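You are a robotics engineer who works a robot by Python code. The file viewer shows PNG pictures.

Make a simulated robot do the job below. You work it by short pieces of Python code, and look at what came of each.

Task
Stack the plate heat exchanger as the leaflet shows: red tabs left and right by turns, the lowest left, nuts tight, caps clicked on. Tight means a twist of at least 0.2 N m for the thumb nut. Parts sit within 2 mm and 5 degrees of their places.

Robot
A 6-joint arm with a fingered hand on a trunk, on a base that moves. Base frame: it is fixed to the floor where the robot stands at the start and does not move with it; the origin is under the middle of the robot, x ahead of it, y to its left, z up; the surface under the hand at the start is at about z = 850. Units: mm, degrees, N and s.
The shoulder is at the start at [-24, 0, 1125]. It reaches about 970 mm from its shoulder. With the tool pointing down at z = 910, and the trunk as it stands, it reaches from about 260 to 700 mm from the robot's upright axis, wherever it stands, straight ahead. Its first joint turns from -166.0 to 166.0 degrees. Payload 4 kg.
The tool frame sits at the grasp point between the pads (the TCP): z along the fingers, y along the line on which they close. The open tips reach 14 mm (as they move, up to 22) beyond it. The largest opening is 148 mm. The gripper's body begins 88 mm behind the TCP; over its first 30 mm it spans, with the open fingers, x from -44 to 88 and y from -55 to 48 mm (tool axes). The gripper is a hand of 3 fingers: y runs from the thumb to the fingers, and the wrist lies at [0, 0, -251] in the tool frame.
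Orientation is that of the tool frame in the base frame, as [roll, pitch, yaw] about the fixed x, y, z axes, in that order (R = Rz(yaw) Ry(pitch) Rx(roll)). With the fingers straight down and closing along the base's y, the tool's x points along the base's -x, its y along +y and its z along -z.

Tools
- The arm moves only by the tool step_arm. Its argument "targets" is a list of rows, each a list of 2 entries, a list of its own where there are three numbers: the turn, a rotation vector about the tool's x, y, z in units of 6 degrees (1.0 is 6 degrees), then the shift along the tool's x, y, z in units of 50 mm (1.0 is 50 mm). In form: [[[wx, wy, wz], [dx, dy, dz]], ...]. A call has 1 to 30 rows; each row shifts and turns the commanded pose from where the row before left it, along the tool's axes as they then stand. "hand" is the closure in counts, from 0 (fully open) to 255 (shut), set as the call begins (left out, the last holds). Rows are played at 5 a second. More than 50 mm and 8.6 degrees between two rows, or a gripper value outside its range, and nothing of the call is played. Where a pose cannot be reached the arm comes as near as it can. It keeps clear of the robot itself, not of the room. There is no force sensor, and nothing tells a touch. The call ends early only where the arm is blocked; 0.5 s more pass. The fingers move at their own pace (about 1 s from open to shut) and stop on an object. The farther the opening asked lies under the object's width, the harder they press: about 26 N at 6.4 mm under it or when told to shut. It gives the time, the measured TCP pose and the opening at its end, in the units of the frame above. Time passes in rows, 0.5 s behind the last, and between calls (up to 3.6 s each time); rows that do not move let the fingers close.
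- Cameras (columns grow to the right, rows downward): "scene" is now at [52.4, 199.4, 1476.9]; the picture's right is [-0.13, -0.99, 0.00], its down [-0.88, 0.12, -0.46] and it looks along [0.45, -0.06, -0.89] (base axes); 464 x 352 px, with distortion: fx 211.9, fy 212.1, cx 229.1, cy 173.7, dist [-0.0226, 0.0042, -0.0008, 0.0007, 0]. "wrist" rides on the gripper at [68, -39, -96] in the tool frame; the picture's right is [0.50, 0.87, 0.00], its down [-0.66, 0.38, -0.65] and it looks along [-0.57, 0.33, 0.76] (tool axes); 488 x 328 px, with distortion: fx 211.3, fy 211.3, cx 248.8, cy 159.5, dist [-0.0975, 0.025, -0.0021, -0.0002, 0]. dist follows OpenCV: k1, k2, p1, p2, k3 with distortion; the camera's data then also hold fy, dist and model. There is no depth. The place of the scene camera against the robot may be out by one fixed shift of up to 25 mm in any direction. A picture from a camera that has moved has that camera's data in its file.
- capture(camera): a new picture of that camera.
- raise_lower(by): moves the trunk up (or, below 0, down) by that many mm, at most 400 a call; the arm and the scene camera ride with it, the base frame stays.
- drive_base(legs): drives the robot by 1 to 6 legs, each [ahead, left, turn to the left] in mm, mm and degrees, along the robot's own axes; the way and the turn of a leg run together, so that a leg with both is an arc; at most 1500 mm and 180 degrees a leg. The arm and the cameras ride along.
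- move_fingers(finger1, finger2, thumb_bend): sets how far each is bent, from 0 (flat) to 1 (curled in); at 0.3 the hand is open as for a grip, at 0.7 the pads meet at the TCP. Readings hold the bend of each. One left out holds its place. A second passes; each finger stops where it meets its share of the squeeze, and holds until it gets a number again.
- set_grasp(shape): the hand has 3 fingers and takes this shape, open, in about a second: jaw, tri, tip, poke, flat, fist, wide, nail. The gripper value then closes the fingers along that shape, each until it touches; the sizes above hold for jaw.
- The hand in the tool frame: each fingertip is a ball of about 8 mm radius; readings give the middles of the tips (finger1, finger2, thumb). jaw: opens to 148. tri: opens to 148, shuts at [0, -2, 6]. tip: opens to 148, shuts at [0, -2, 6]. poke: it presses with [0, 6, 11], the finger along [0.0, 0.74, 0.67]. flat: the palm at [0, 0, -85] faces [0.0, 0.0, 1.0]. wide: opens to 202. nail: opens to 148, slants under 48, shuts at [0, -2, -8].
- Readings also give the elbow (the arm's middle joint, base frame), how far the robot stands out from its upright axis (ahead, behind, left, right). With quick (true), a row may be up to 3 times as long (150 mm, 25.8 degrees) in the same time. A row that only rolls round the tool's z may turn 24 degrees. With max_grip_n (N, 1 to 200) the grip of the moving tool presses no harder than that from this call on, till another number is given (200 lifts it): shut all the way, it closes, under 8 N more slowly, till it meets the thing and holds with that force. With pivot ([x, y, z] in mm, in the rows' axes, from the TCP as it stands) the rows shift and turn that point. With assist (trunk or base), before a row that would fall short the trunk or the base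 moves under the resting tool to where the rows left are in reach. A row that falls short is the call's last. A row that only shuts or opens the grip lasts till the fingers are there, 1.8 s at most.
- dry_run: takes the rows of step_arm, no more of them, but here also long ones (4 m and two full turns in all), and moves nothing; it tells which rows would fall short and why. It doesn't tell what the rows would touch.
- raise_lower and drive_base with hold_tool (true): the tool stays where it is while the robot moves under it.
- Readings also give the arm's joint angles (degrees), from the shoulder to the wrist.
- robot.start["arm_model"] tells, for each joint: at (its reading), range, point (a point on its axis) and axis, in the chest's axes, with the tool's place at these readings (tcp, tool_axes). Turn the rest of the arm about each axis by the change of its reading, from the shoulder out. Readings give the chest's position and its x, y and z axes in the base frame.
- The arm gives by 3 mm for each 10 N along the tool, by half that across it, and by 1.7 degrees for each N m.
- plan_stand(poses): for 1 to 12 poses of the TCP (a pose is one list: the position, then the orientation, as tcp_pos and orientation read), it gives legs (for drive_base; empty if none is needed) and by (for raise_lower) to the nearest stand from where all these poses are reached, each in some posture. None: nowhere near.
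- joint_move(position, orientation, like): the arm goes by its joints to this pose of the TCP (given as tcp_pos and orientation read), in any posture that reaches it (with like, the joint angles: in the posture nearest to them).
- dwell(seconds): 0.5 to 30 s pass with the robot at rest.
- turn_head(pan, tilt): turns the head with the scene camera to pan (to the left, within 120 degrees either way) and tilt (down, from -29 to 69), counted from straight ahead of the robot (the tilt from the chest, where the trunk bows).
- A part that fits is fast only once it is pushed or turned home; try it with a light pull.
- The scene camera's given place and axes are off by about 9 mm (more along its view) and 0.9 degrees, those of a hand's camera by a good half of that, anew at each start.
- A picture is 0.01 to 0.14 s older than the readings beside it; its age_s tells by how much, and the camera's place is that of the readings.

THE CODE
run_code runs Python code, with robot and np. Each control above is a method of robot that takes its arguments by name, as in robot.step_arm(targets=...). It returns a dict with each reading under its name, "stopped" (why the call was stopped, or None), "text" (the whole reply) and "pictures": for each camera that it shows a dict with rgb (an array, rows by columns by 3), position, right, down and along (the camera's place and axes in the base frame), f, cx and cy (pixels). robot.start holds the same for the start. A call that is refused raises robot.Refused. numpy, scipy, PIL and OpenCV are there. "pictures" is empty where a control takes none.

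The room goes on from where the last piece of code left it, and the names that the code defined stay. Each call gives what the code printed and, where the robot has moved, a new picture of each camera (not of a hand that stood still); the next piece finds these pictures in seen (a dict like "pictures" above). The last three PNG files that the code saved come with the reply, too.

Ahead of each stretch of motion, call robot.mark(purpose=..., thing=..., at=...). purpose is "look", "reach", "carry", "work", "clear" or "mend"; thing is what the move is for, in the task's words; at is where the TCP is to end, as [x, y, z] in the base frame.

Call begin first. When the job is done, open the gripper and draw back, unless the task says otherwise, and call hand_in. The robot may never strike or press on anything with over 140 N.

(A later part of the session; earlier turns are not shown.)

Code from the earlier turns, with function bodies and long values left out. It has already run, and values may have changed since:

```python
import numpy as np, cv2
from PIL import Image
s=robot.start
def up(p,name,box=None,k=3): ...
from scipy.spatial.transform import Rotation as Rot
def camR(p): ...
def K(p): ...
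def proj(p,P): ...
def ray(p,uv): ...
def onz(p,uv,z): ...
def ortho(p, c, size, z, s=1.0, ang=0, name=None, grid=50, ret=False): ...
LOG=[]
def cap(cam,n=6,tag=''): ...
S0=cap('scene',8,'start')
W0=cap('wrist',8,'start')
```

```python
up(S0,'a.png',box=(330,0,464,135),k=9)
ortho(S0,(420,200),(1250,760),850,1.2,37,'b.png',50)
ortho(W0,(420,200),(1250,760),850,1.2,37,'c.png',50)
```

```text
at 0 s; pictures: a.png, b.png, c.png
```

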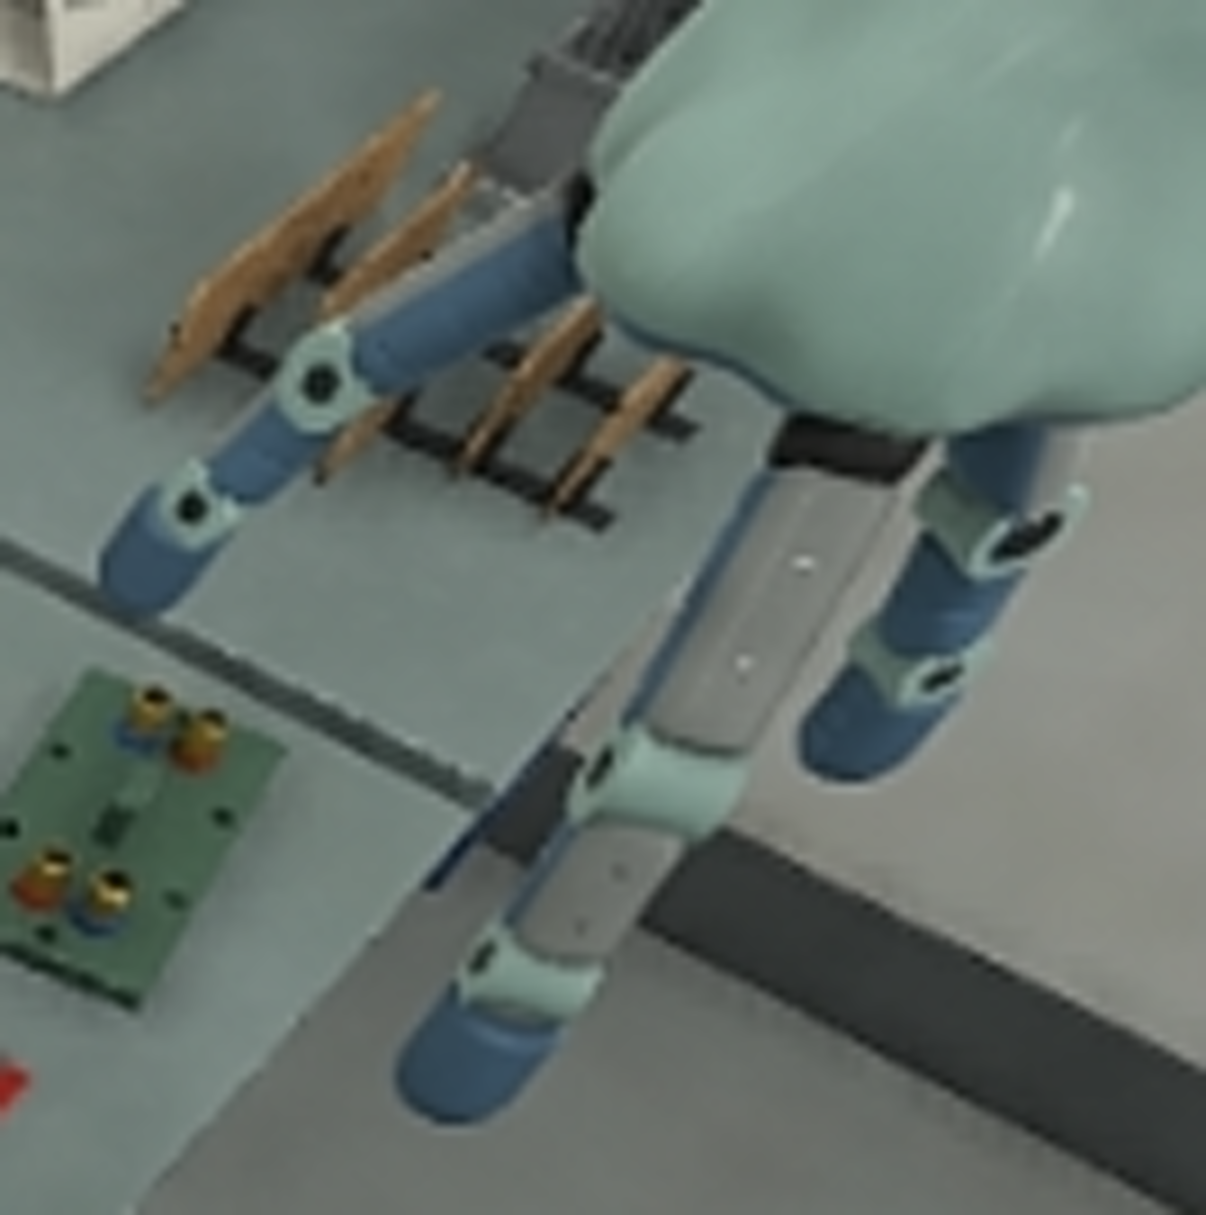

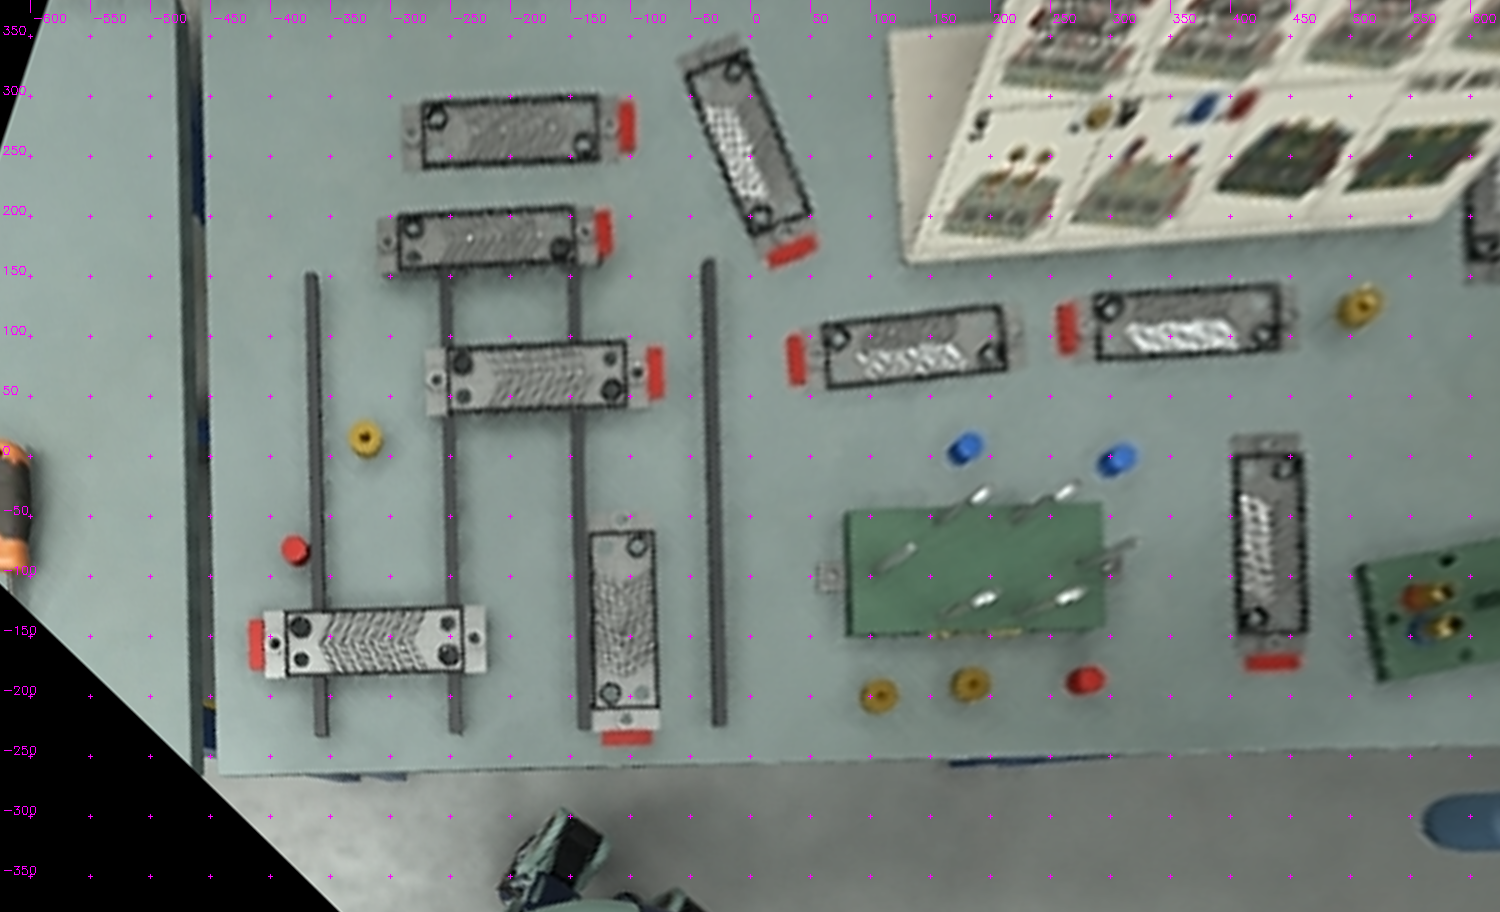

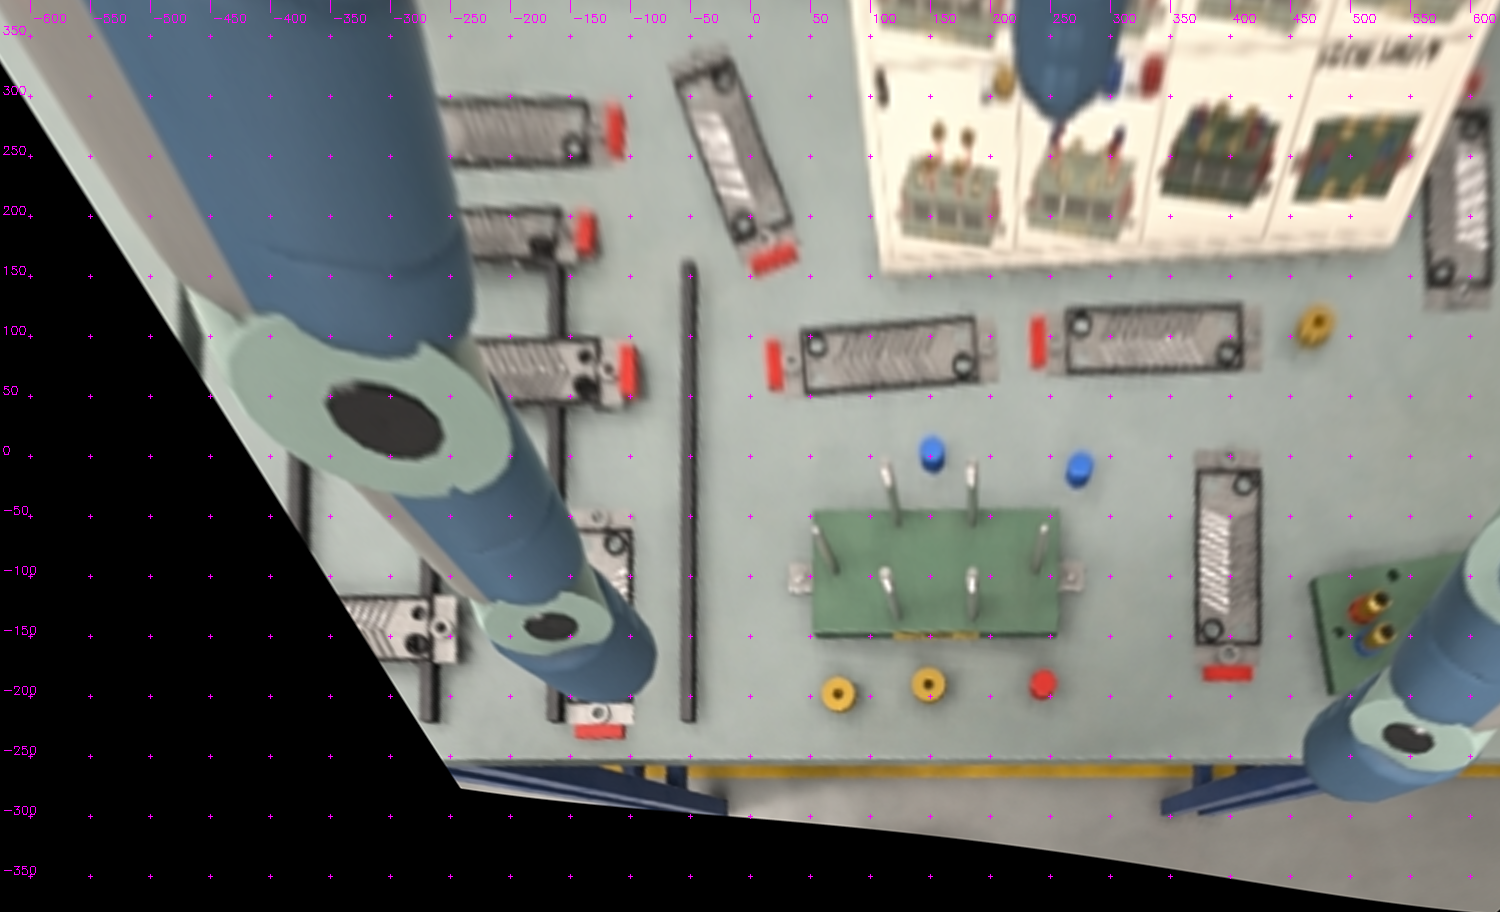

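```python
A0=np.radians(37); EU=np.array([np.sin(A0),-np.cos(A0),0]); EV=np.array([np.cos(A0),np.sin(A0),0]); EZ=np.array([0,0,1.]); O=np.array([420,200,0.])
def T(u,v,z): return O+u*EU+v*EV+z*EZ
def Ti(P): P=np.asarray(P,float)-O; return np.stack([P@EU,P@EV,P@EZ],-1)
def Rdown(psi):
    # psi: direction of tool y (thumb->fingers), degrees in base frame
    a=np.radians(psi); y=np.array([np.cos(a),np.sin(a),0]); z=-EZ; x=np.cross(y,z); return np.c_[x,y,z]
def eul(R): return Rot.from_matrix(R).as_euler('xyz',degrees=True)
def Reul(e): return Rot.from_euler('xyz',e,degrees=True).as_matrix()
def row(P0,R0,P1,R1):
    return [list(np.degrees(Rot.from_matrix(R0.T@R1).as_rotvec())/6),list(R0.T@(P1-P0)/50)]
P=np.array(robot.start['tcp_pos']);R=Reul(robot.start['orientation'])
pts=dict(A=(-325,-145),B=(-185,70),C=(-220,183),D=(-205,270),E=(-12,250),F=(115,85),G=(335,98),H=(398,-85),I=(590,210),J=(-125,-135),frame=(155,-100),cover=(575,-130),n3=(470,105),n4=(-330,20),r2=(-385,-75))
for k,(u,v) in pts.items():
    r=robot.dry_run(targets=[row(P,R,T(u,v,865),Rdown(37))])
    print(k,T(u,v,865).round(),r['text'])
print(r.keys())
```

```text
A [109. 372. 865.] would fall short: row 1 (row 1: the arm would meet the robot's body; short by 178.0 mm and 15.0 degrees; another posture of the arm reaches the last pose; with assist the robot looks for a place from which the rows are in reach)
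fingertips at the last pose, as now bent (base frame): [[99.0, 454.0, 859.0], [184.0, 341.0, 859.0], [43.0, 324.0, 859.0]]
B [365. 390. 865.] every row is in reach
fingertips at the last pose, as now bent (base frame): [[355.0, 472.0, 859.0], [440.0, 358.0, 859.0], [299.0, 341.0, 859.0]]
C [434. 486. 865.] every row is in reach
fingertips at the last pose, as now bent (base frame): [[424.0, 568.0, 859.0], [510.0, 454.0, 860.0], [369.0, 437.0, 859.0]]
D [512. 526. 865.] would fall short: row 1 (row 1: the arm is stretched; short by 38.0 mm and 3.0 degrees; no clear posture reaches the last pose from here; it does with the base 71.0 mm ahead and 71.0 to the left; it does with the tool turned by [30.0, -4.0, 0.0] degrees about the base axes; with assist the robot looks for a place from which the rows are in reach)
fingertips at the last pose, as now bent (base frame): [[503.0, 608.0, 859.0], [588.0, 495.0, 860.0], [447.0, 477.0, 859.0]]
E [612. 360. 865.] would fall short: row 1 (row 1: the arm is stretched; short by 11.0 mm and 1.0 degrees; no clear posture reaches the last pose from here; it does with the base 100.0 mm ahead and 0.0 to the left; it does with the tool turned by [9.0, -12.0, 0.0] degrees about the base axes; with assist the robot looks for a place from which the rows are in reach)
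fingertips at the last pose, as now bent (base frame): [[603.0, 442.0, 860.0], [688.0, 329.0, 860.0], [547.0, 311.0, 860.0]]
F [557. 159. 865.] every row is in reach
fingertips at the last pose, as now bent (base frame): [[547.0, 241.0, 860.0], [633.0, 128.0, 860.0], [492.0, 111.0, 860.0]]
G [700.  -9. 865.] every row is in reach
fingertips at the last pose, as now bent (base frame): [[690.0, 73.0, 860.0], [776.0, -40.0, 860.0], [635.0, -57.0, 860.0]]
H [ 592. -169.  865.] every row is in reach
fingertips at the last pose, as now bent (base frame): [[582.0, -87.0, 860.0], [667.0, -200.0, 860.0], [526.0, -218.0, 860.0]]
I [ 943. -145.  865.] would fall short: row 1 (row 1: the arm is stretched; short by 304.0 mm and 23.0 degrees; no clear posture reaches the last pose from here; it does with the base 450.0 mm ahead and 0.0 to the left; with assist the robot looks for a place from which the rows are in reach)
fingertips at the last pose, as now bent (base frame): [[933.0, -63.0, 860.0], [1019.0, -176.0, 860.0], [878.0, -194.0, 860.0]]
J [237. 219. 865.] every row is in reach
fingertips at the last pose, as now bent (base frame): [[227.0, 301.0, 859.0], [313.0, 187.0, 859.0], [172.0, 170.0, 859.0]]
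frame [433.  16. 865.] every row is in reach
fingertips at the last pose, as now bent (base frame): [[424.0, 98.0, 860.0], [509.0, -15.0, 860.0], [368.0, -33.0, 859.0]]
cover [ 662. -337.  865.] would fall short: row 1 (row 1: the arm is stretched; short by 54.0 mm and 6.0 degrees; no clear posture reaches the last pose from here; it does with the base 71.0 mm ahead and -71.0 to the left; it does with the tool turned by [-4.0, -30.0, 0.0] degrees about the base axes; with assist the robot looks for a place from which the rows are in reach)
fingertips at the last pose, as now bent (base frame): [[653.0, -256.0, 860.0], [738.0, -369.0, 860.0], [597.0, -386.0, 860.0]]
n3 [ 787. -112.  865.] would fall short: row 1 (row 1: the arm is stretched; short by 122.0 mm and 11.0 degrees; no clear posture reaches the last pose from here; it does with the base 200.0 mm ahead and 0.0 to the left; with assist the robot looks for a place from which the rows are in reach)
fingertips at the last pose, as now bent (base frame): [[777.0, -30.0, 860.0], [863.0, -144.0, 860.0], [722.0, -161.0, 860.0]]
n4 [237. 476. 865.] every row is in reach
fingertips at the last pose, as now bent (base frame): [[228.0, 558.0, 859.0], [313.0, 444.0, 859.0], [172.0, 427.0, 859.0]]
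r2 [128. 462. 865.] would fall short: row 1 (row 1: the arm would meet the robot's body; short by 248.0 mm and 19.0 degrees; another posture of the arm reaches the last pose; with assist the robot looks for a place from which the rows are in reach)
fingertips at the last pose, as now bent (base frame): [[119.0, 544.0, 859.0], [204.0, 431.0, 859.0], [63.0, 414.0, 859.0]]
dict_keys(['stopped', 'text', 'would fall short', 'fingertips at the last pose, as now bent (base frame)', 'pictures'])
at 0 s; pictures: scene, wrist
```

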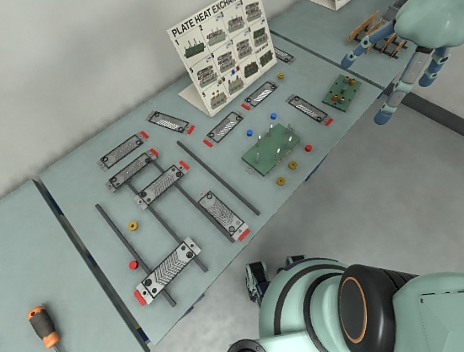

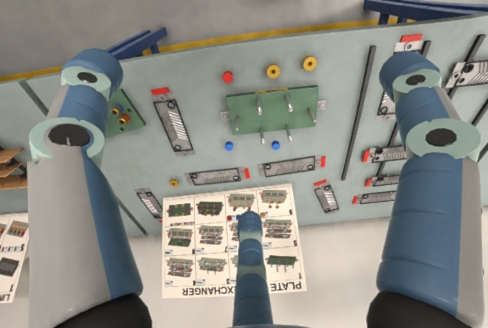

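```python
def pose(u,v,z,psi): return list(T(u,v,z))+list(eul(Rdown(psi)))
for keys in (['A','D','E','G','I','cover','n3','r2','frame','J'],['A','D','E','G','cover','n3','r2','frame','J'],['A','D','E','F','G','frame','J'],['I','G','H','cover','frame']):
    try:
        r=robot.plan_stand(poses=[pose(*pts[k],865,37) for k in keys]); print(keys,r['text'])
    except robot.Refused as e: print('ref',e)
```

```text
['A', 'D', 'E', 'G', 'I', 'cover', 'n3', 'r2', 'frame', 'J'] legs: None
by: None
['A', 'D', 'E', 'G', 'cover', 'n3', 'r2', 'frame', 'J'] legs: [[150.0, 0.0, 0.0], [0.0, 0.0, 30.0]]
by: -100.0
['A', 'D', 'E', 'F', 'G', 'frame', 'J'] legs: [[150.0, 0.0, 0.0], [0.0, 0.0, 30.0]]
by: -100.0
['I', 'G', 'H', 'cover', 'frame'] legs: [[300.0, -300.0, 0.0]]
by: 0.0
at 0 s; pictures: scene, wrist
```

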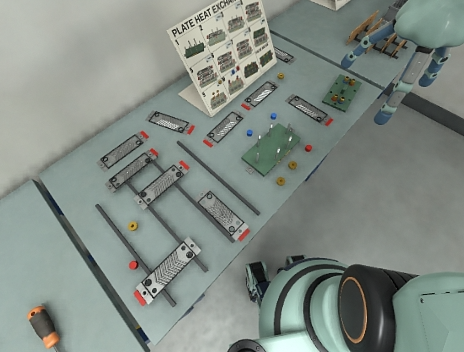

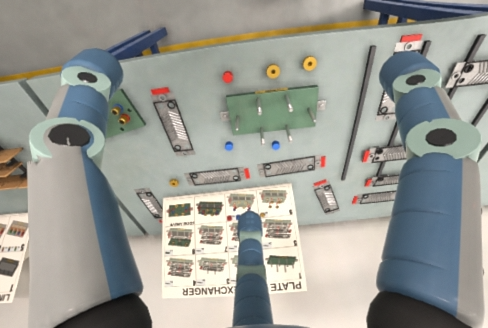

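```python
RD=[]
def upd(r):
    global cur
    if 'tcp_pos' in r:
        cur={k:v for k,v in r.items() if k not in('pictures',)}; RD.append(cur)
    return r
def show(r=None):
    r=r or cur
    print('t',r.get('time_s'),'stopped',r.get('stopped'),'tcp',r['tcp_pos'],'uvz',Ti(r['tcp_pos']).round(1),'ori',r['orientation'],'w',r['gripper_width'],r['shape'],'bend',r['bend'],'\n tips',r['fingertips'],'\n q',r['joint angles'],'base',r['robot x, y, heading'],'chest',r['chest position'])
_cap=cap
def cap(cam,n=4,tag=''):
    p=_cap(cam,n,tag); p['rd']=dict(cur); return p
cur={k:v for k,v in robot.start.items() if k!='pictures'}
S0['rd']=dict(cur);W0['rd']=dict(cur)
robot.mark(purpose='reach',thing='first plate (face the table)',at=[360,140,1198])
r=upd(robot.drive_base(legs=[[40,22,36.7]])); print(r['text'])
S1=cap('scene',4,'stand1');W1=cap('wrist',4,'stand1')
print(S1['position'],S1['along'],W1['position'])
```

```text
time_s: 2.3
tcp_pos: [358.8, 137.2, 1198.8]
orientation: [179.9, 0.0, -143.8]
gripper_width: 147.9
shape: jaw
bend: [0.3, 0.3, 0.3]
fingertips: [[70.8, 41.0, 5.7], [-71.4, 40.7, 6.3], [-0.3, -81.9, 5.6]]
joint angles: [19.8, -9.2, 0.0, 106.9, 2.7, 75.2, -110.3]
elbow: [28.5, 41.5, 1502.0]
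trunk travel left (down, up): [-275.0, 42.0]
robot x, y, heading: [32.4, 31.7, 36.5]
stands out: [410.0, 278.0, 342.0, 260.0]
chest position: [-14.1, 1.7, 1128.5]
chest axes: [[0.7992, 0.5863, -0.1324], [-0.5915, 0.8063, 0.0], [0.1067, 0.0783, 0.9912]]
head pan, tilt: [-7.6, 62.7]
[ -45.6  224.7 1476.9] [ 0.4021  0.2199 -0.8888] [ 327.9   65.6 1293.4]
at 2 s; pictures: scene, wrist
```

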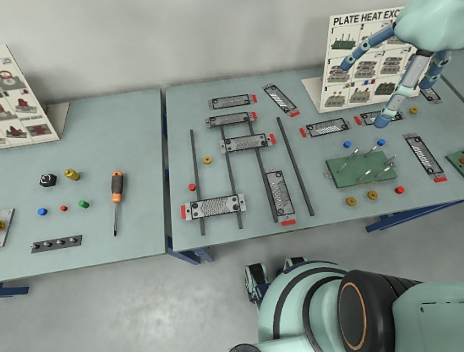

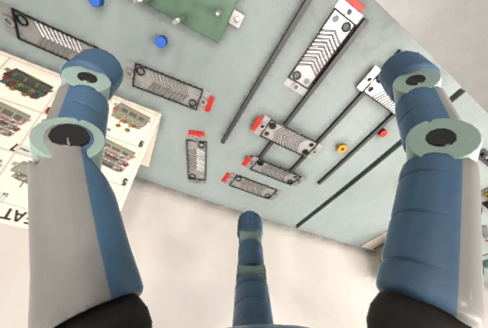

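```python
ortho(S1,(420,200),(1250,760),850,1.2,37,'b.png',50)
ortho(W1,(420,200),(1250,760),850,1.2,37,'c.png',50)
up(W1,'a.png',box=(170,0,410,210),k=6)
```

```text
at 2 s; pictures: b.png, c.png, a.png
```

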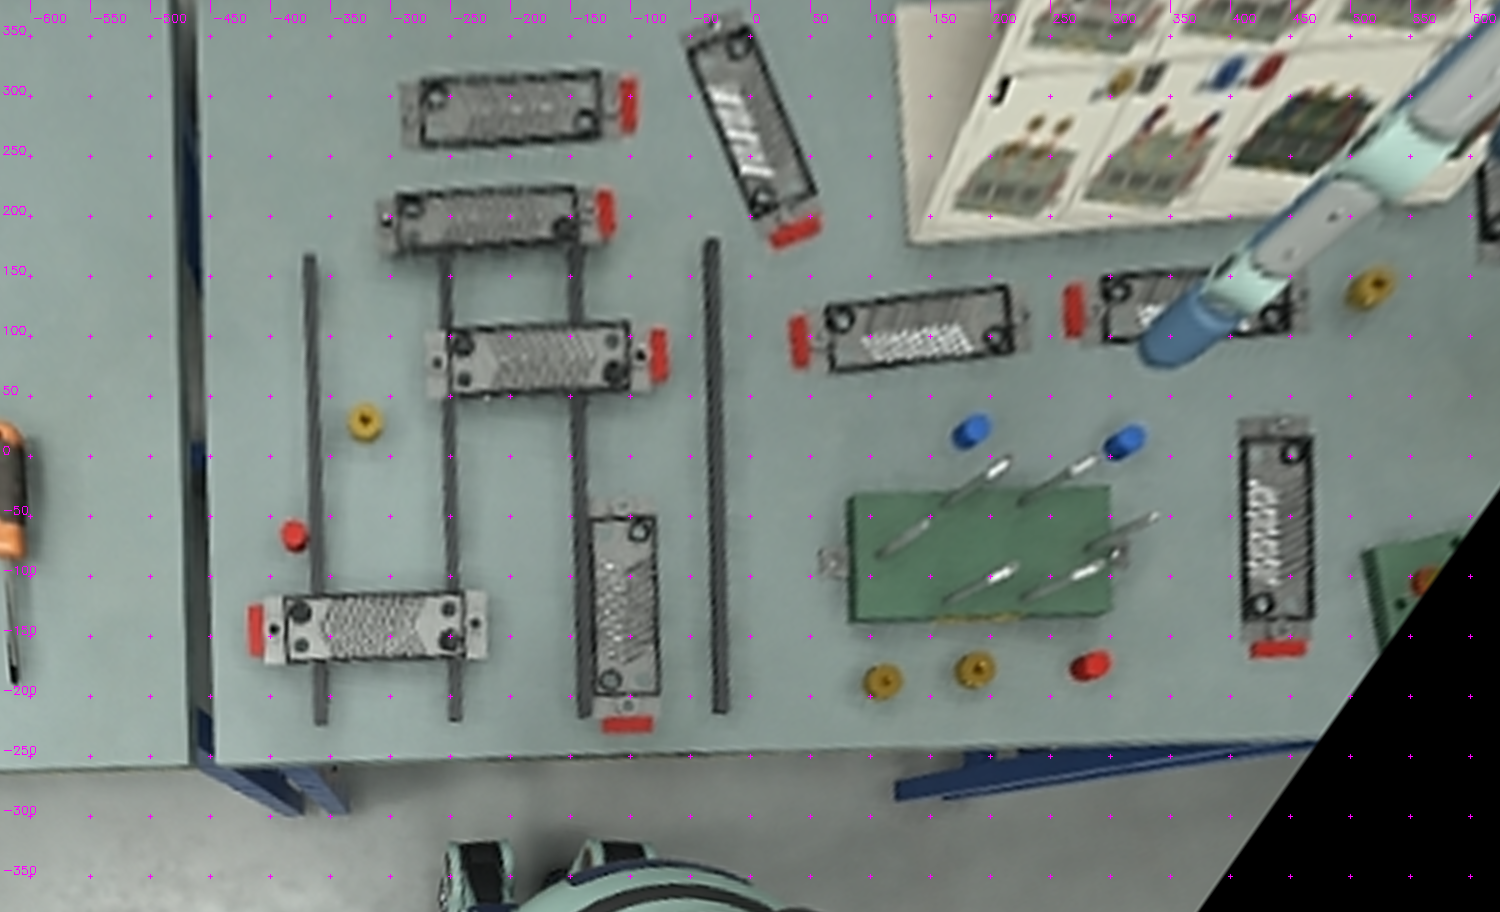

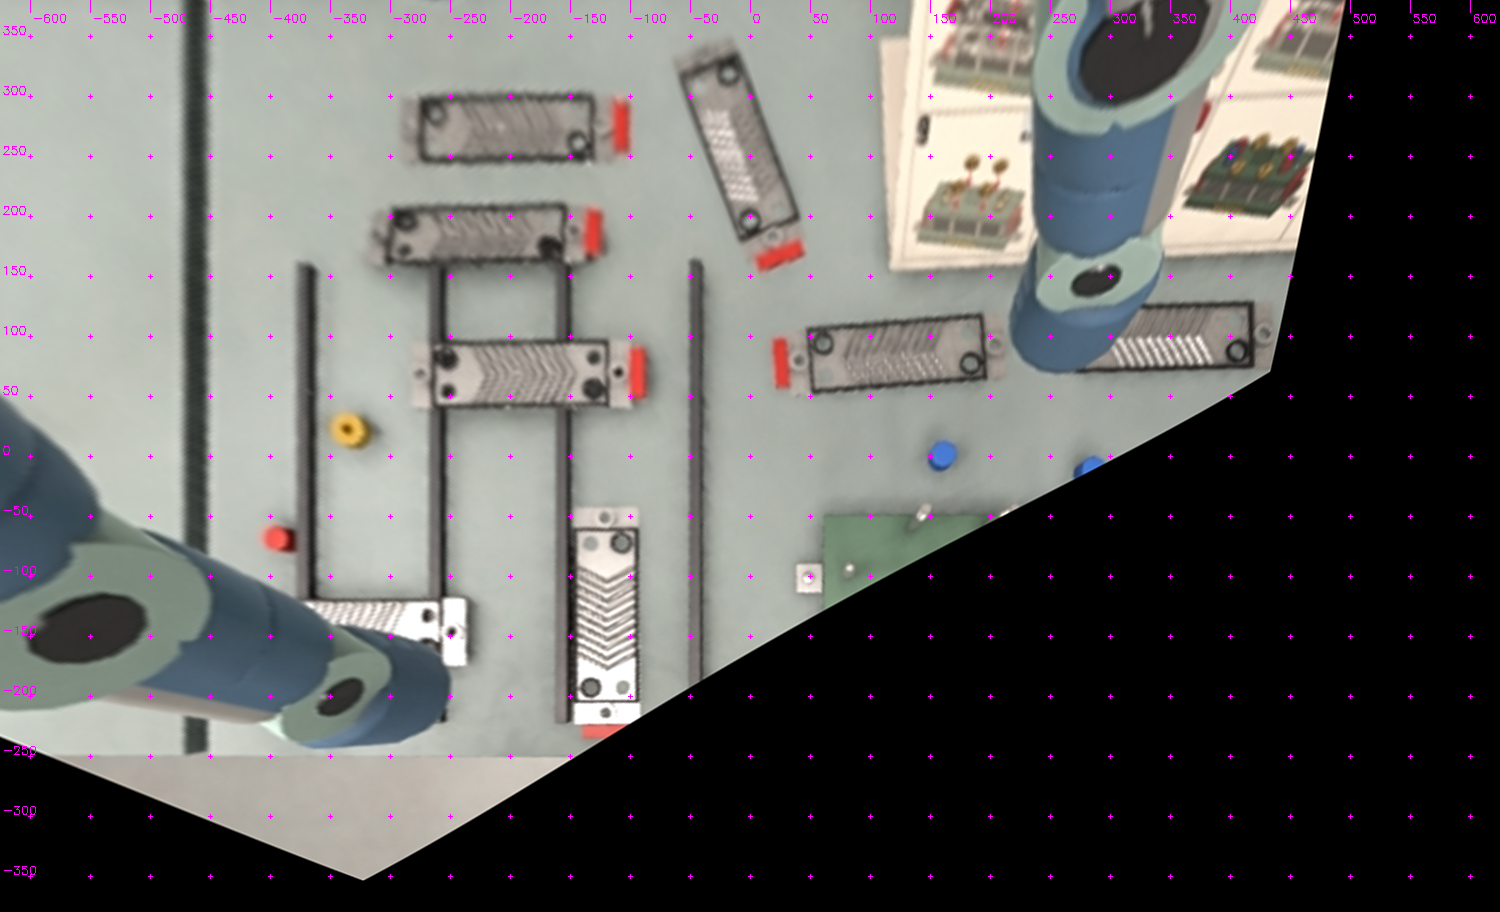

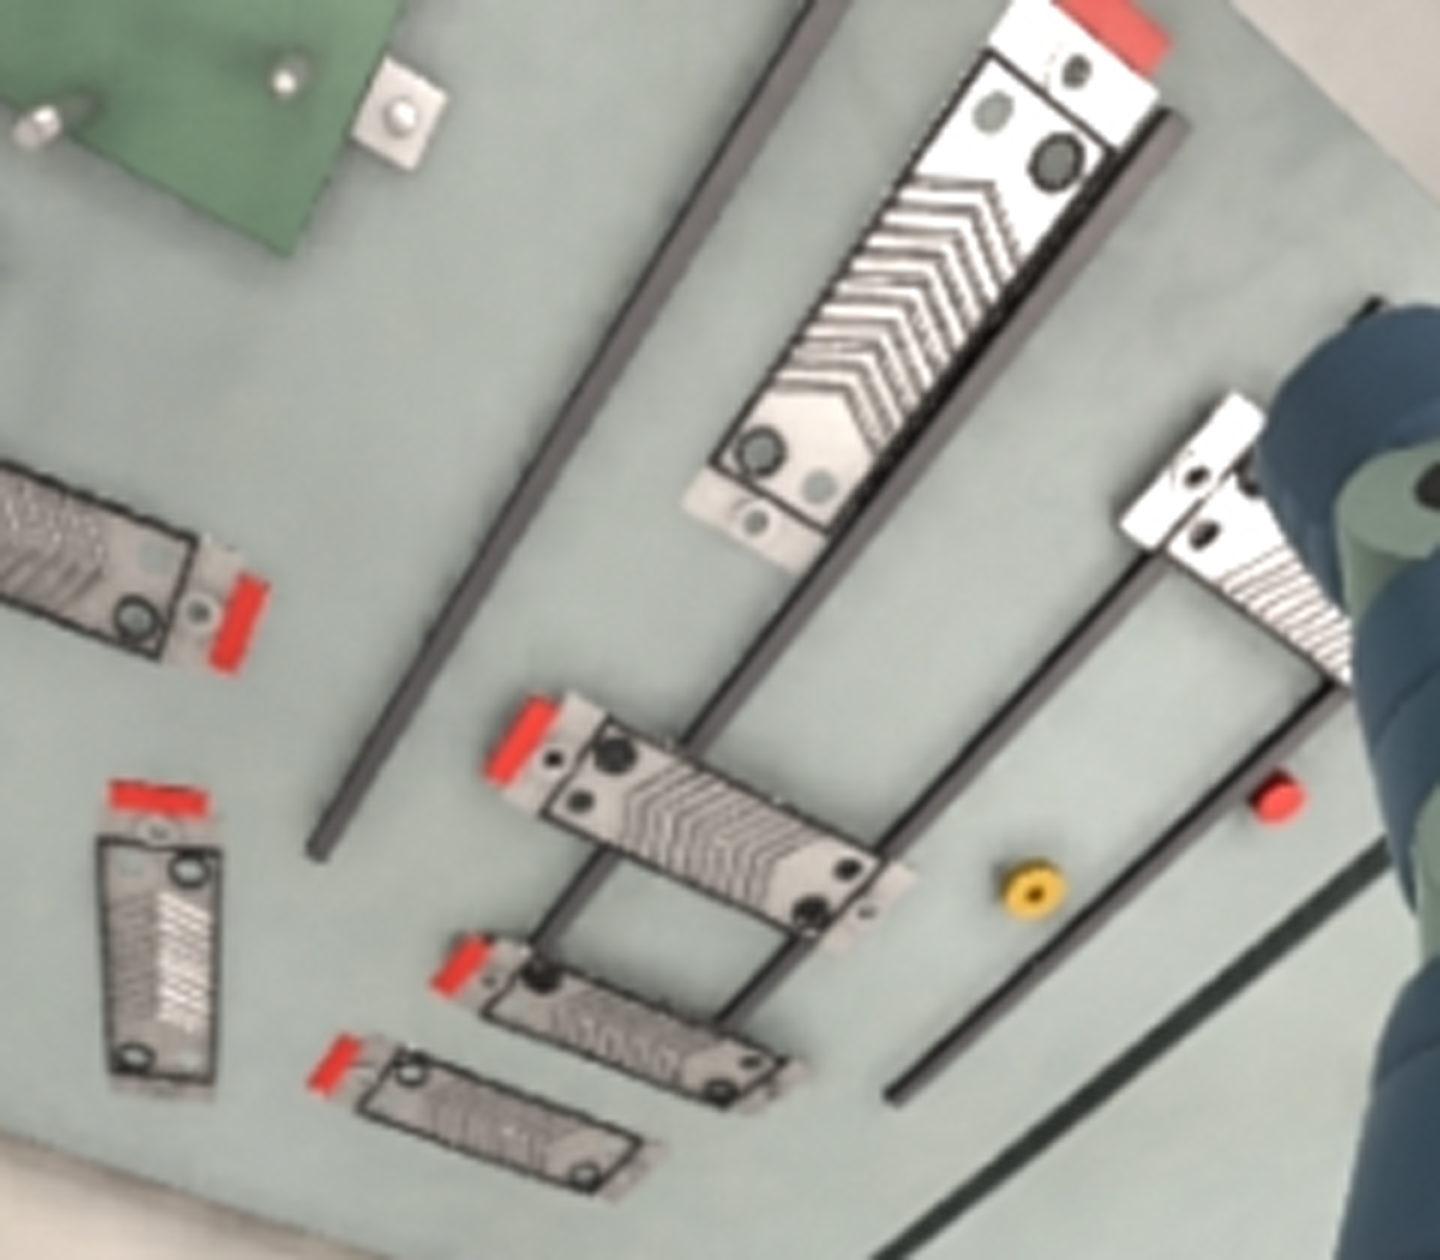

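```python
from scipy.spatial.transform import Slerp
def meas(): return np.array(cur['tcp_pos'],float),Reul(cur['orientation'])
def psi_of(R): return np.degrees(np.arctan2(R[1,1],R[0,1]))
def mkrows(way,P0,R0,step=42,rstep=7.5,ease=True,blend=25):
    # way: list of (P,R) ; returns rows along a corner-rounded path with eased ends
    Ps=[np.array(P0,float)]+[np.array(w[0],float) for w in way]; Rs=[R0]+[w[1] for w in way]
    dP=[];dR=[]
    for i in range(len(way)):
        sl=Slerp([0,1],Rot.from_matrix([Rs[i],Rs[i+1]]))
        L=max(np.linalg.norm(Ps[i+1]-Ps[i])/step,np.degrees(Rot.from_matrix(Rs[i].T@Rs[i+1]).magnitude())/rstep,1e-3)
        dP.append(L); dR.append(sl)
    S=np.r_[0,np.cumsum(dP)]; tot=S[-1]
    def at(s):
        s=min(max(s,0),tot); i=min(np.searchsorted(S,s,side='right')-1,len(way)-1); t=min(1,(s-S[i])/dP[i])
        return Ps[i]+(Ps[i+1]-Ps[i])*t,dR[i](t).as_matrix()
    if ease and tot>1.2:
        n=int(np.ceil(tot+1.0)); w=np.ones(n); w[0]=.55; w[-1]=.45
    else:
        n=max(1,int(np.ceil(tot-1e-6))); w=np.ones(n)
    ss=np.cumsum(w)/w.sum()*tot
    rows=[];Pp,Rp=Ps[0],Rs[0]
    for s_ in ss:
        Pn,Rn=at(s_); rows.append(row(Pp,Rp,Pn,Rn)); Pp,Rp=Pn,Rn
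    return [[[float(x) for x in a],[float(x) for x in b]] for a,b in rows]
def go(way,hand=None,step=42,rstep=7.5,frm=None,dry=False,pad=0,quiet=False,**kw):
    global CMD
    if isinstance(way,tuple): way=[way]
    P0,R0=frm if frm is not None else meas()
    rows=mkrows(way,P0,R0,step,rstep)+[[[0,0,0],[0,0,0]]]*pad
    if dry:
        print(len(rows),robot.dry_run(targets=rows[:30])['text'].split('\n')[0]); return
    if hand is not None: kw['hand']=int(hand)
    for i in range(0,len(rows),30):
        r=upd(robot.step_arm(targets=rows[i:i+30],**kw))
        if r['stopped']: print('STOPPED',r['stopped']); break
    CMD=way[-1]
    if not quiet: show(); print(' err uvz',(Ti(cur['tcp_pos'])-Ti(way[-1][0])).round(2),'rot',np.degrees(Rot.from_matrix(meas()[1]@way[-1][1].T).as_rotvec()).round(2))
    return r
tg=(T(0,-140,1040),Rdown(37))
go(tg,dry=True)
robot.mark(purpose='reach',thing='first plate',at=list(tg[0]))
r=go(tg,hand=60)
print(r['text'])
W2=cap('wrist',4,'pass frame'); S2=cap('scene',4)
up(W2,'a.png',k=3)
```

```text
13 every row is in reach
t 5.3 stopped None tcp [308.1, 115.2, 1040.4] uvz [ 4.0000e-01 -1.4040e+02  1.0404e+03] ori [180.0, -0.1, 127.1] w 112.1 jaw bend [0.39, 0.39, 0.4] 
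 tips [[56.5, 32.5, 6.0], [-55.8, 31.4, 5.6], [0.6, -65.4, 6.3]] 
 q [19.8, -7.5, 0.0, 133.6, 3.6, 46.8, -23.1] base [32.5, 31.8, 36.5] chest [-14.2, 1.7, 1128.5]
 err uvz [ 0.38 -0.4   0.4 ] rot [0.08 0.06 0.1 ]
time_s: 5.3
tcp_pos: [308.1, 115.2, 1040.4]
orientation: [180.0, -0.1, 127.1]
gripper_width: 112.1
shape: jaw
bend: [0.39, 0.39, 0.4]
fingertips: [[56.5, 32.5, 6.0], [-55.8, 31.4, 5.6], [0.6, -65.4, 6.3]]
joint angles: [19.8, -7.5, 0.0, 133.6, 3.6, 46.8, -23.1]
elbow: [40.7, 46.3, 1500.6]
joints allow a turn about the tool's z of: [190.0, -150.0]
trunk travel left (down, up): [-275.0, 42.0]
robot x, y, heading: [32.5, 31.8, 36.5]
stands out: [331.0, 278.0, 342.0, 260.0]
chest position: [-14.2, 1.7, 1128.5]
chest axes: [[0.799, 0.5867, -0.1322], [-0.5919, 0.806, 0.0], [0.1066, 0.0783, 0.9912]]
head pan, tilt: [-7.6, 62.7]
at 5 s; pictures: scene, wrist, a.png
```

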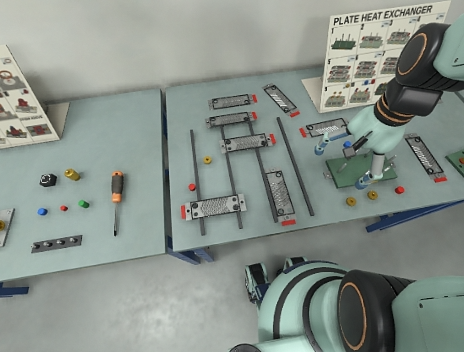

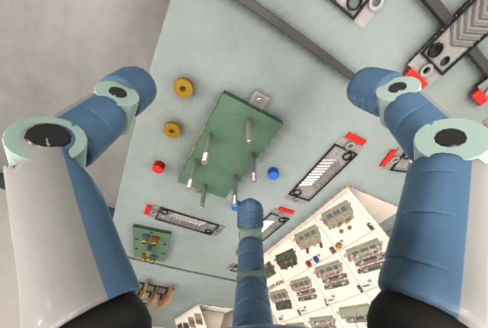

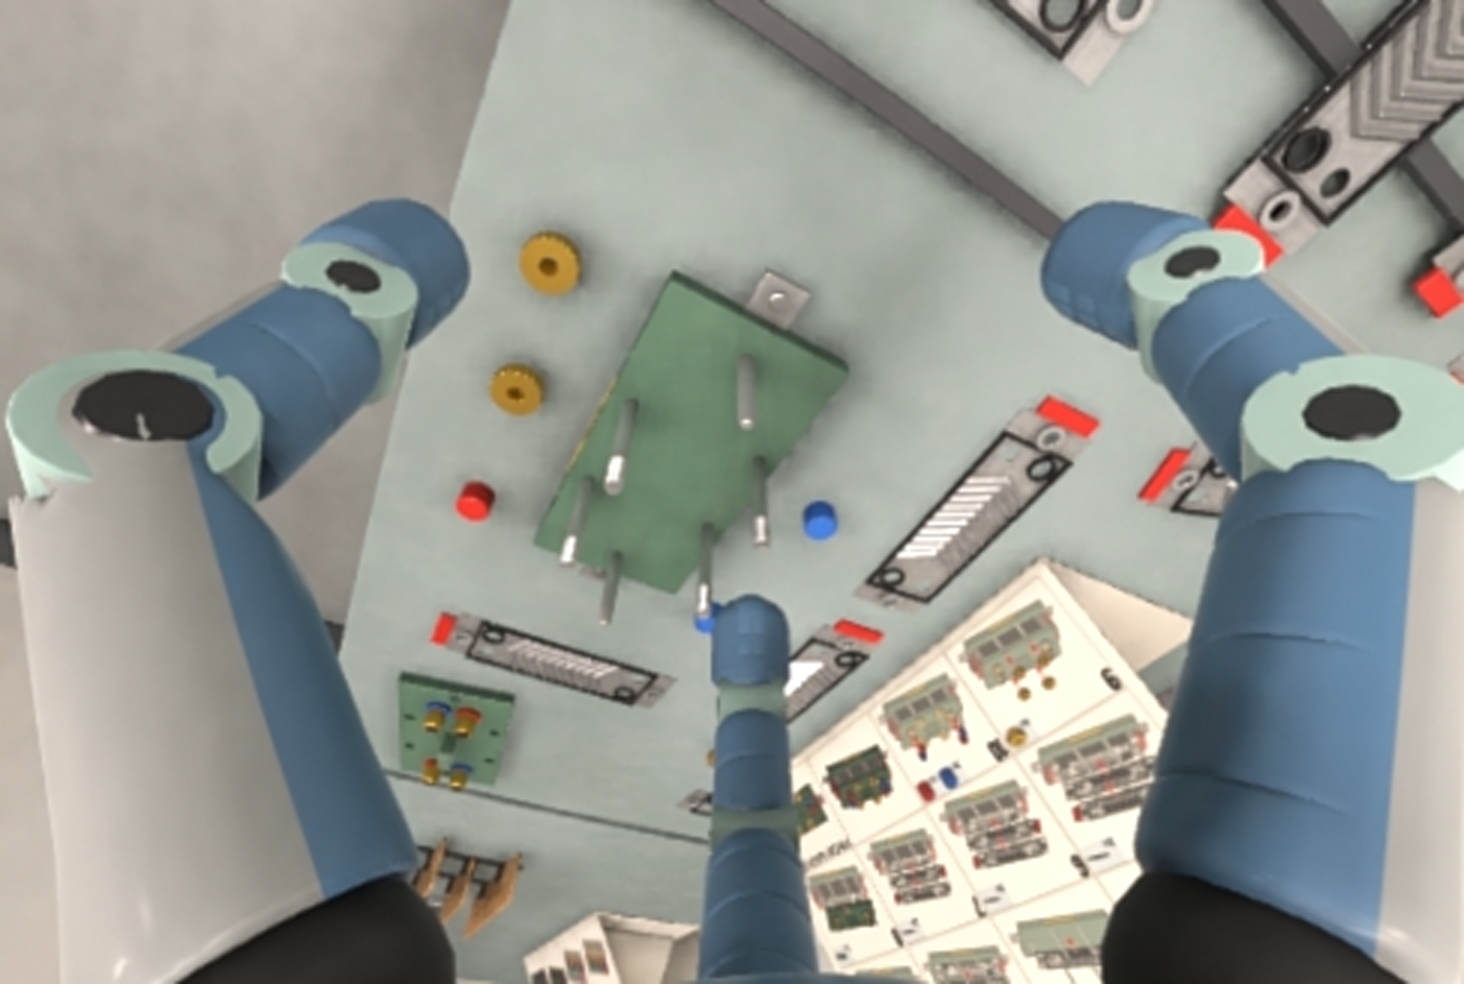

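```python
np.set_printoptions(suppress=True,linewidth=170)
up(W2,'a.png',box=(320,0,488,110),k=9)
up(W2,'b.png',box=(145,70,300,220),k=8)
im=np.rot90(W2['rgb'][180:328,255:400],2); up(np.ascontiguousarray(im),'c.png',k=8)
```

```text
at 5 s; pictures: a.png, b.png, c.png
```

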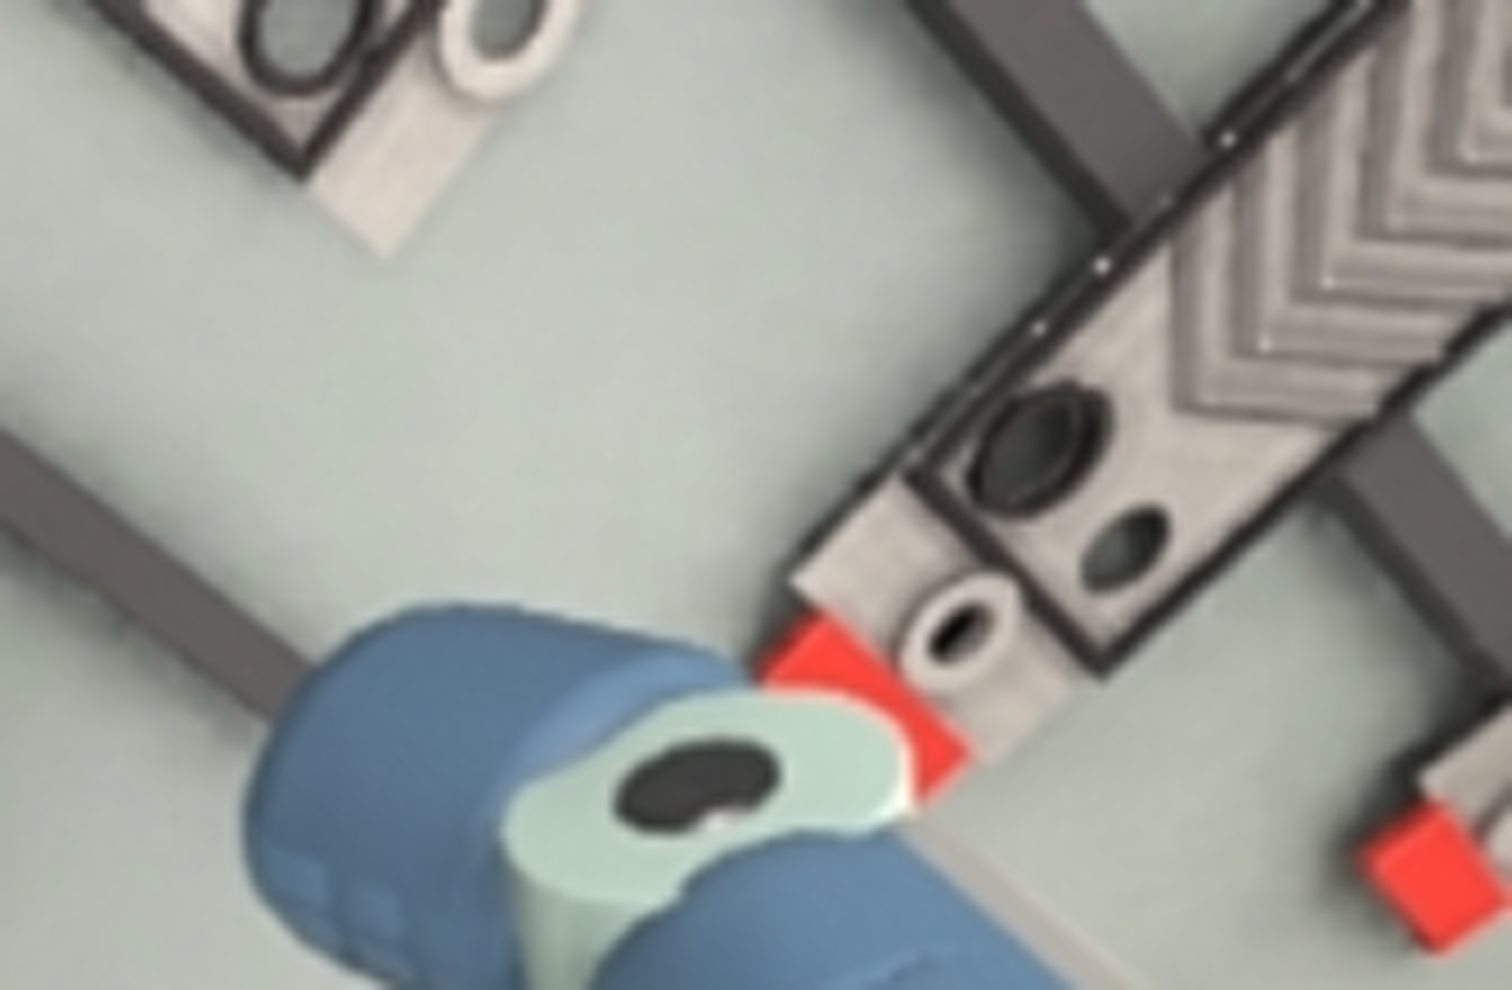

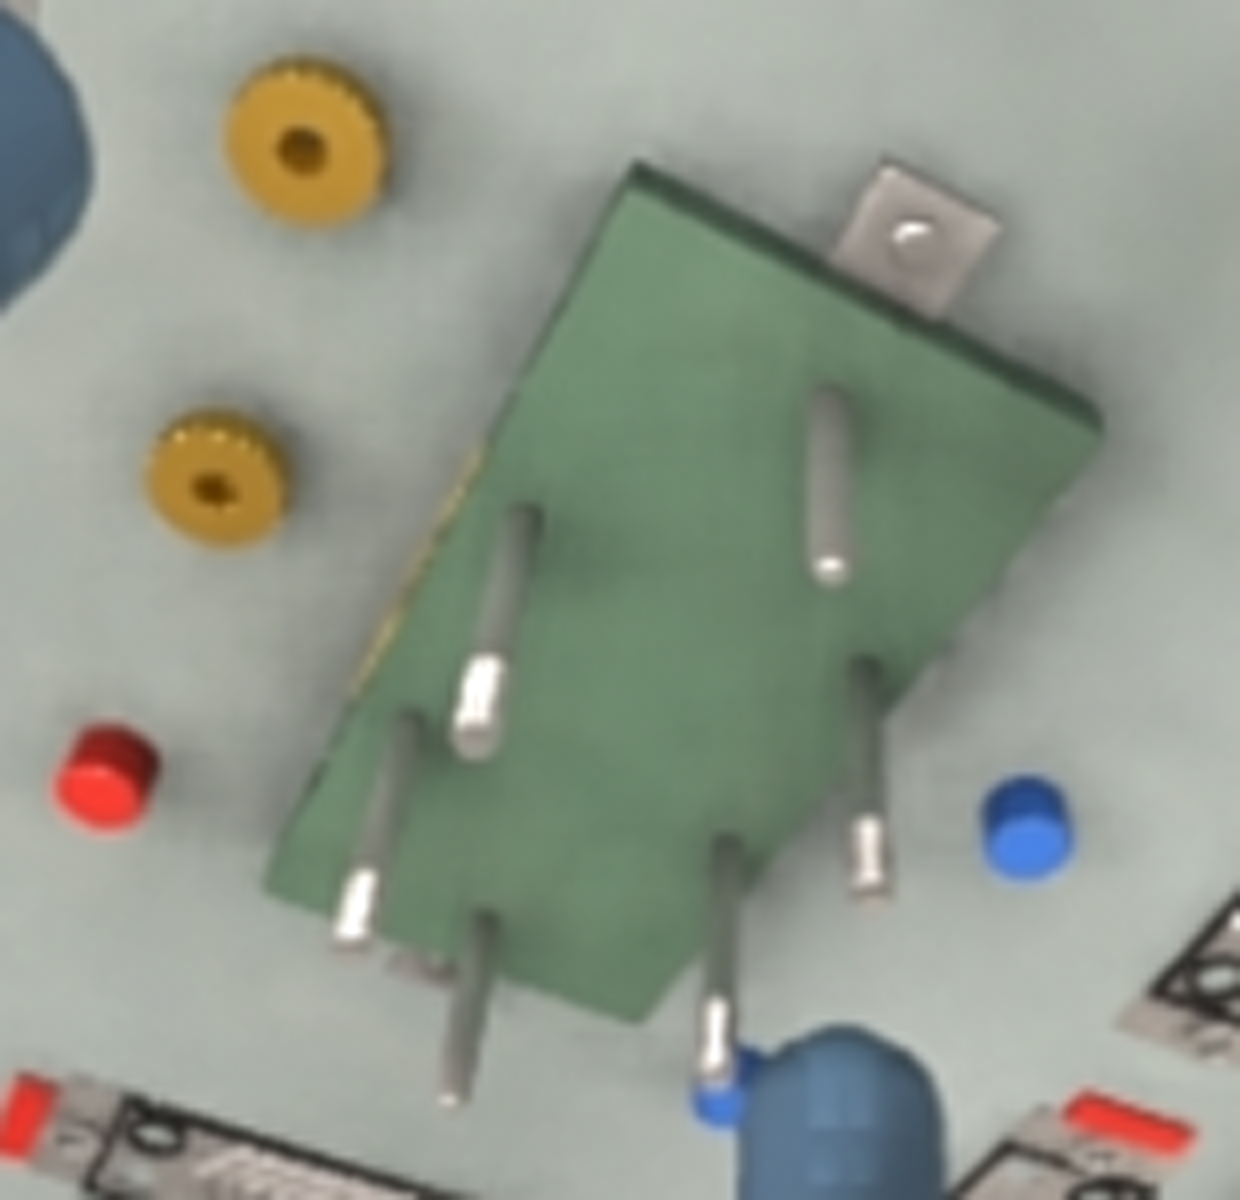

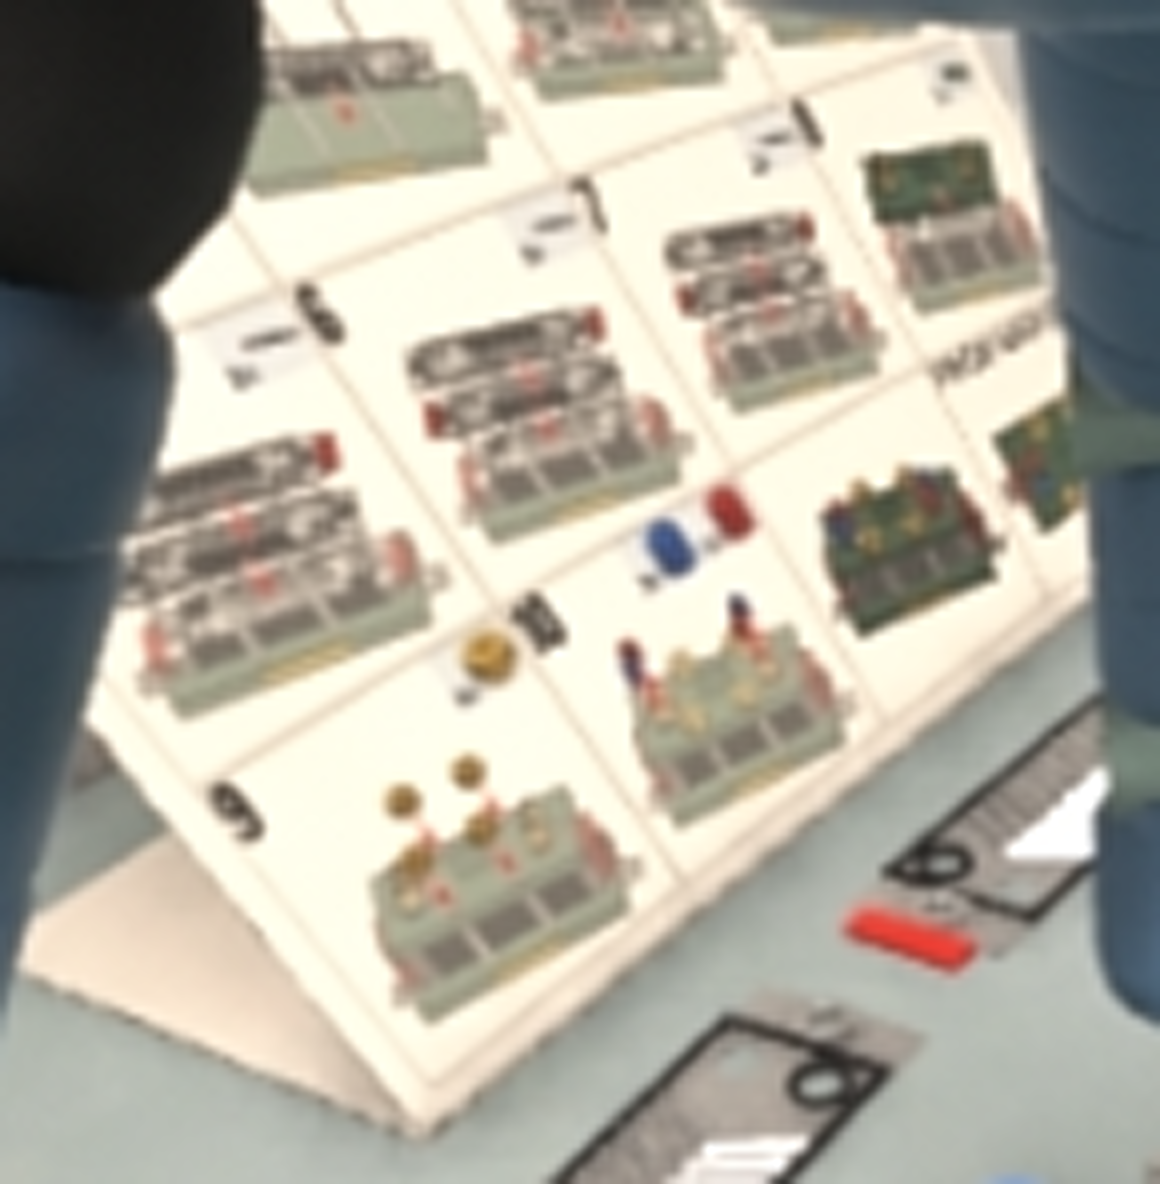

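```python
tg=(T(-320,-135,945),Rdown(37))
go(tg,dry=True)
robot.mark(purpose='reach',thing='first plate',at=list(tg[0]))
r=upd(robot.set_grasp(shape='nail')); show()
r=go([(T(-160,-140,1015),Rdown(37)),tg],hand=75)
W3=cap('wrist',4,'above A'); S3=cap('scene',4)
up(W3,'a.png',k=3)
```

```text
9 every row is in reach
t 6.2 stopped None tcp [307.9, 114.9, 1040.5] uvz [   0.5 -140.7 1040.5] ori [180.0, -0.1, 127.4] w 146.8 nail bend [0.3, 0.3, 0.31] 
 tips [[71.6, 41.4, 6.7], [-71.4, 40.8, 6.7], [0.1, -83.1, 6.5]] 
 q [19.8, -7.5, 0.0, 133.6, 3.6, 46.8, -23.2] base [32.5, 31.8, 36.5] chest [-14.2, 1.7, 1128.5]
t 8.5 stopped None tcp [122.9, 375.6, 941.3] uvz [-319.  -131.6  941.3] ori [-179.9, 0.4, 126.9] w 102.7 nail bend [0.42, 0.42, 0.43] 
 tips [[52.3, 29.5, 6.0], [-51.9, 30.4, 5.5], [0.1, -59.9, 6.3]] 
 q [-37.5, 13.3, 0.0, 128.7, -9.2, 32.5, 44.5] base [32.5, 31.8, 36.5] chest [-14.1, 1.7, 1128.5]
 err uvz [ 0.96  3.4  -3.7 ] rot [-0.38 -0.16 -0.1 ]
at 9 s; pictures: scene, wrist, a.png
```

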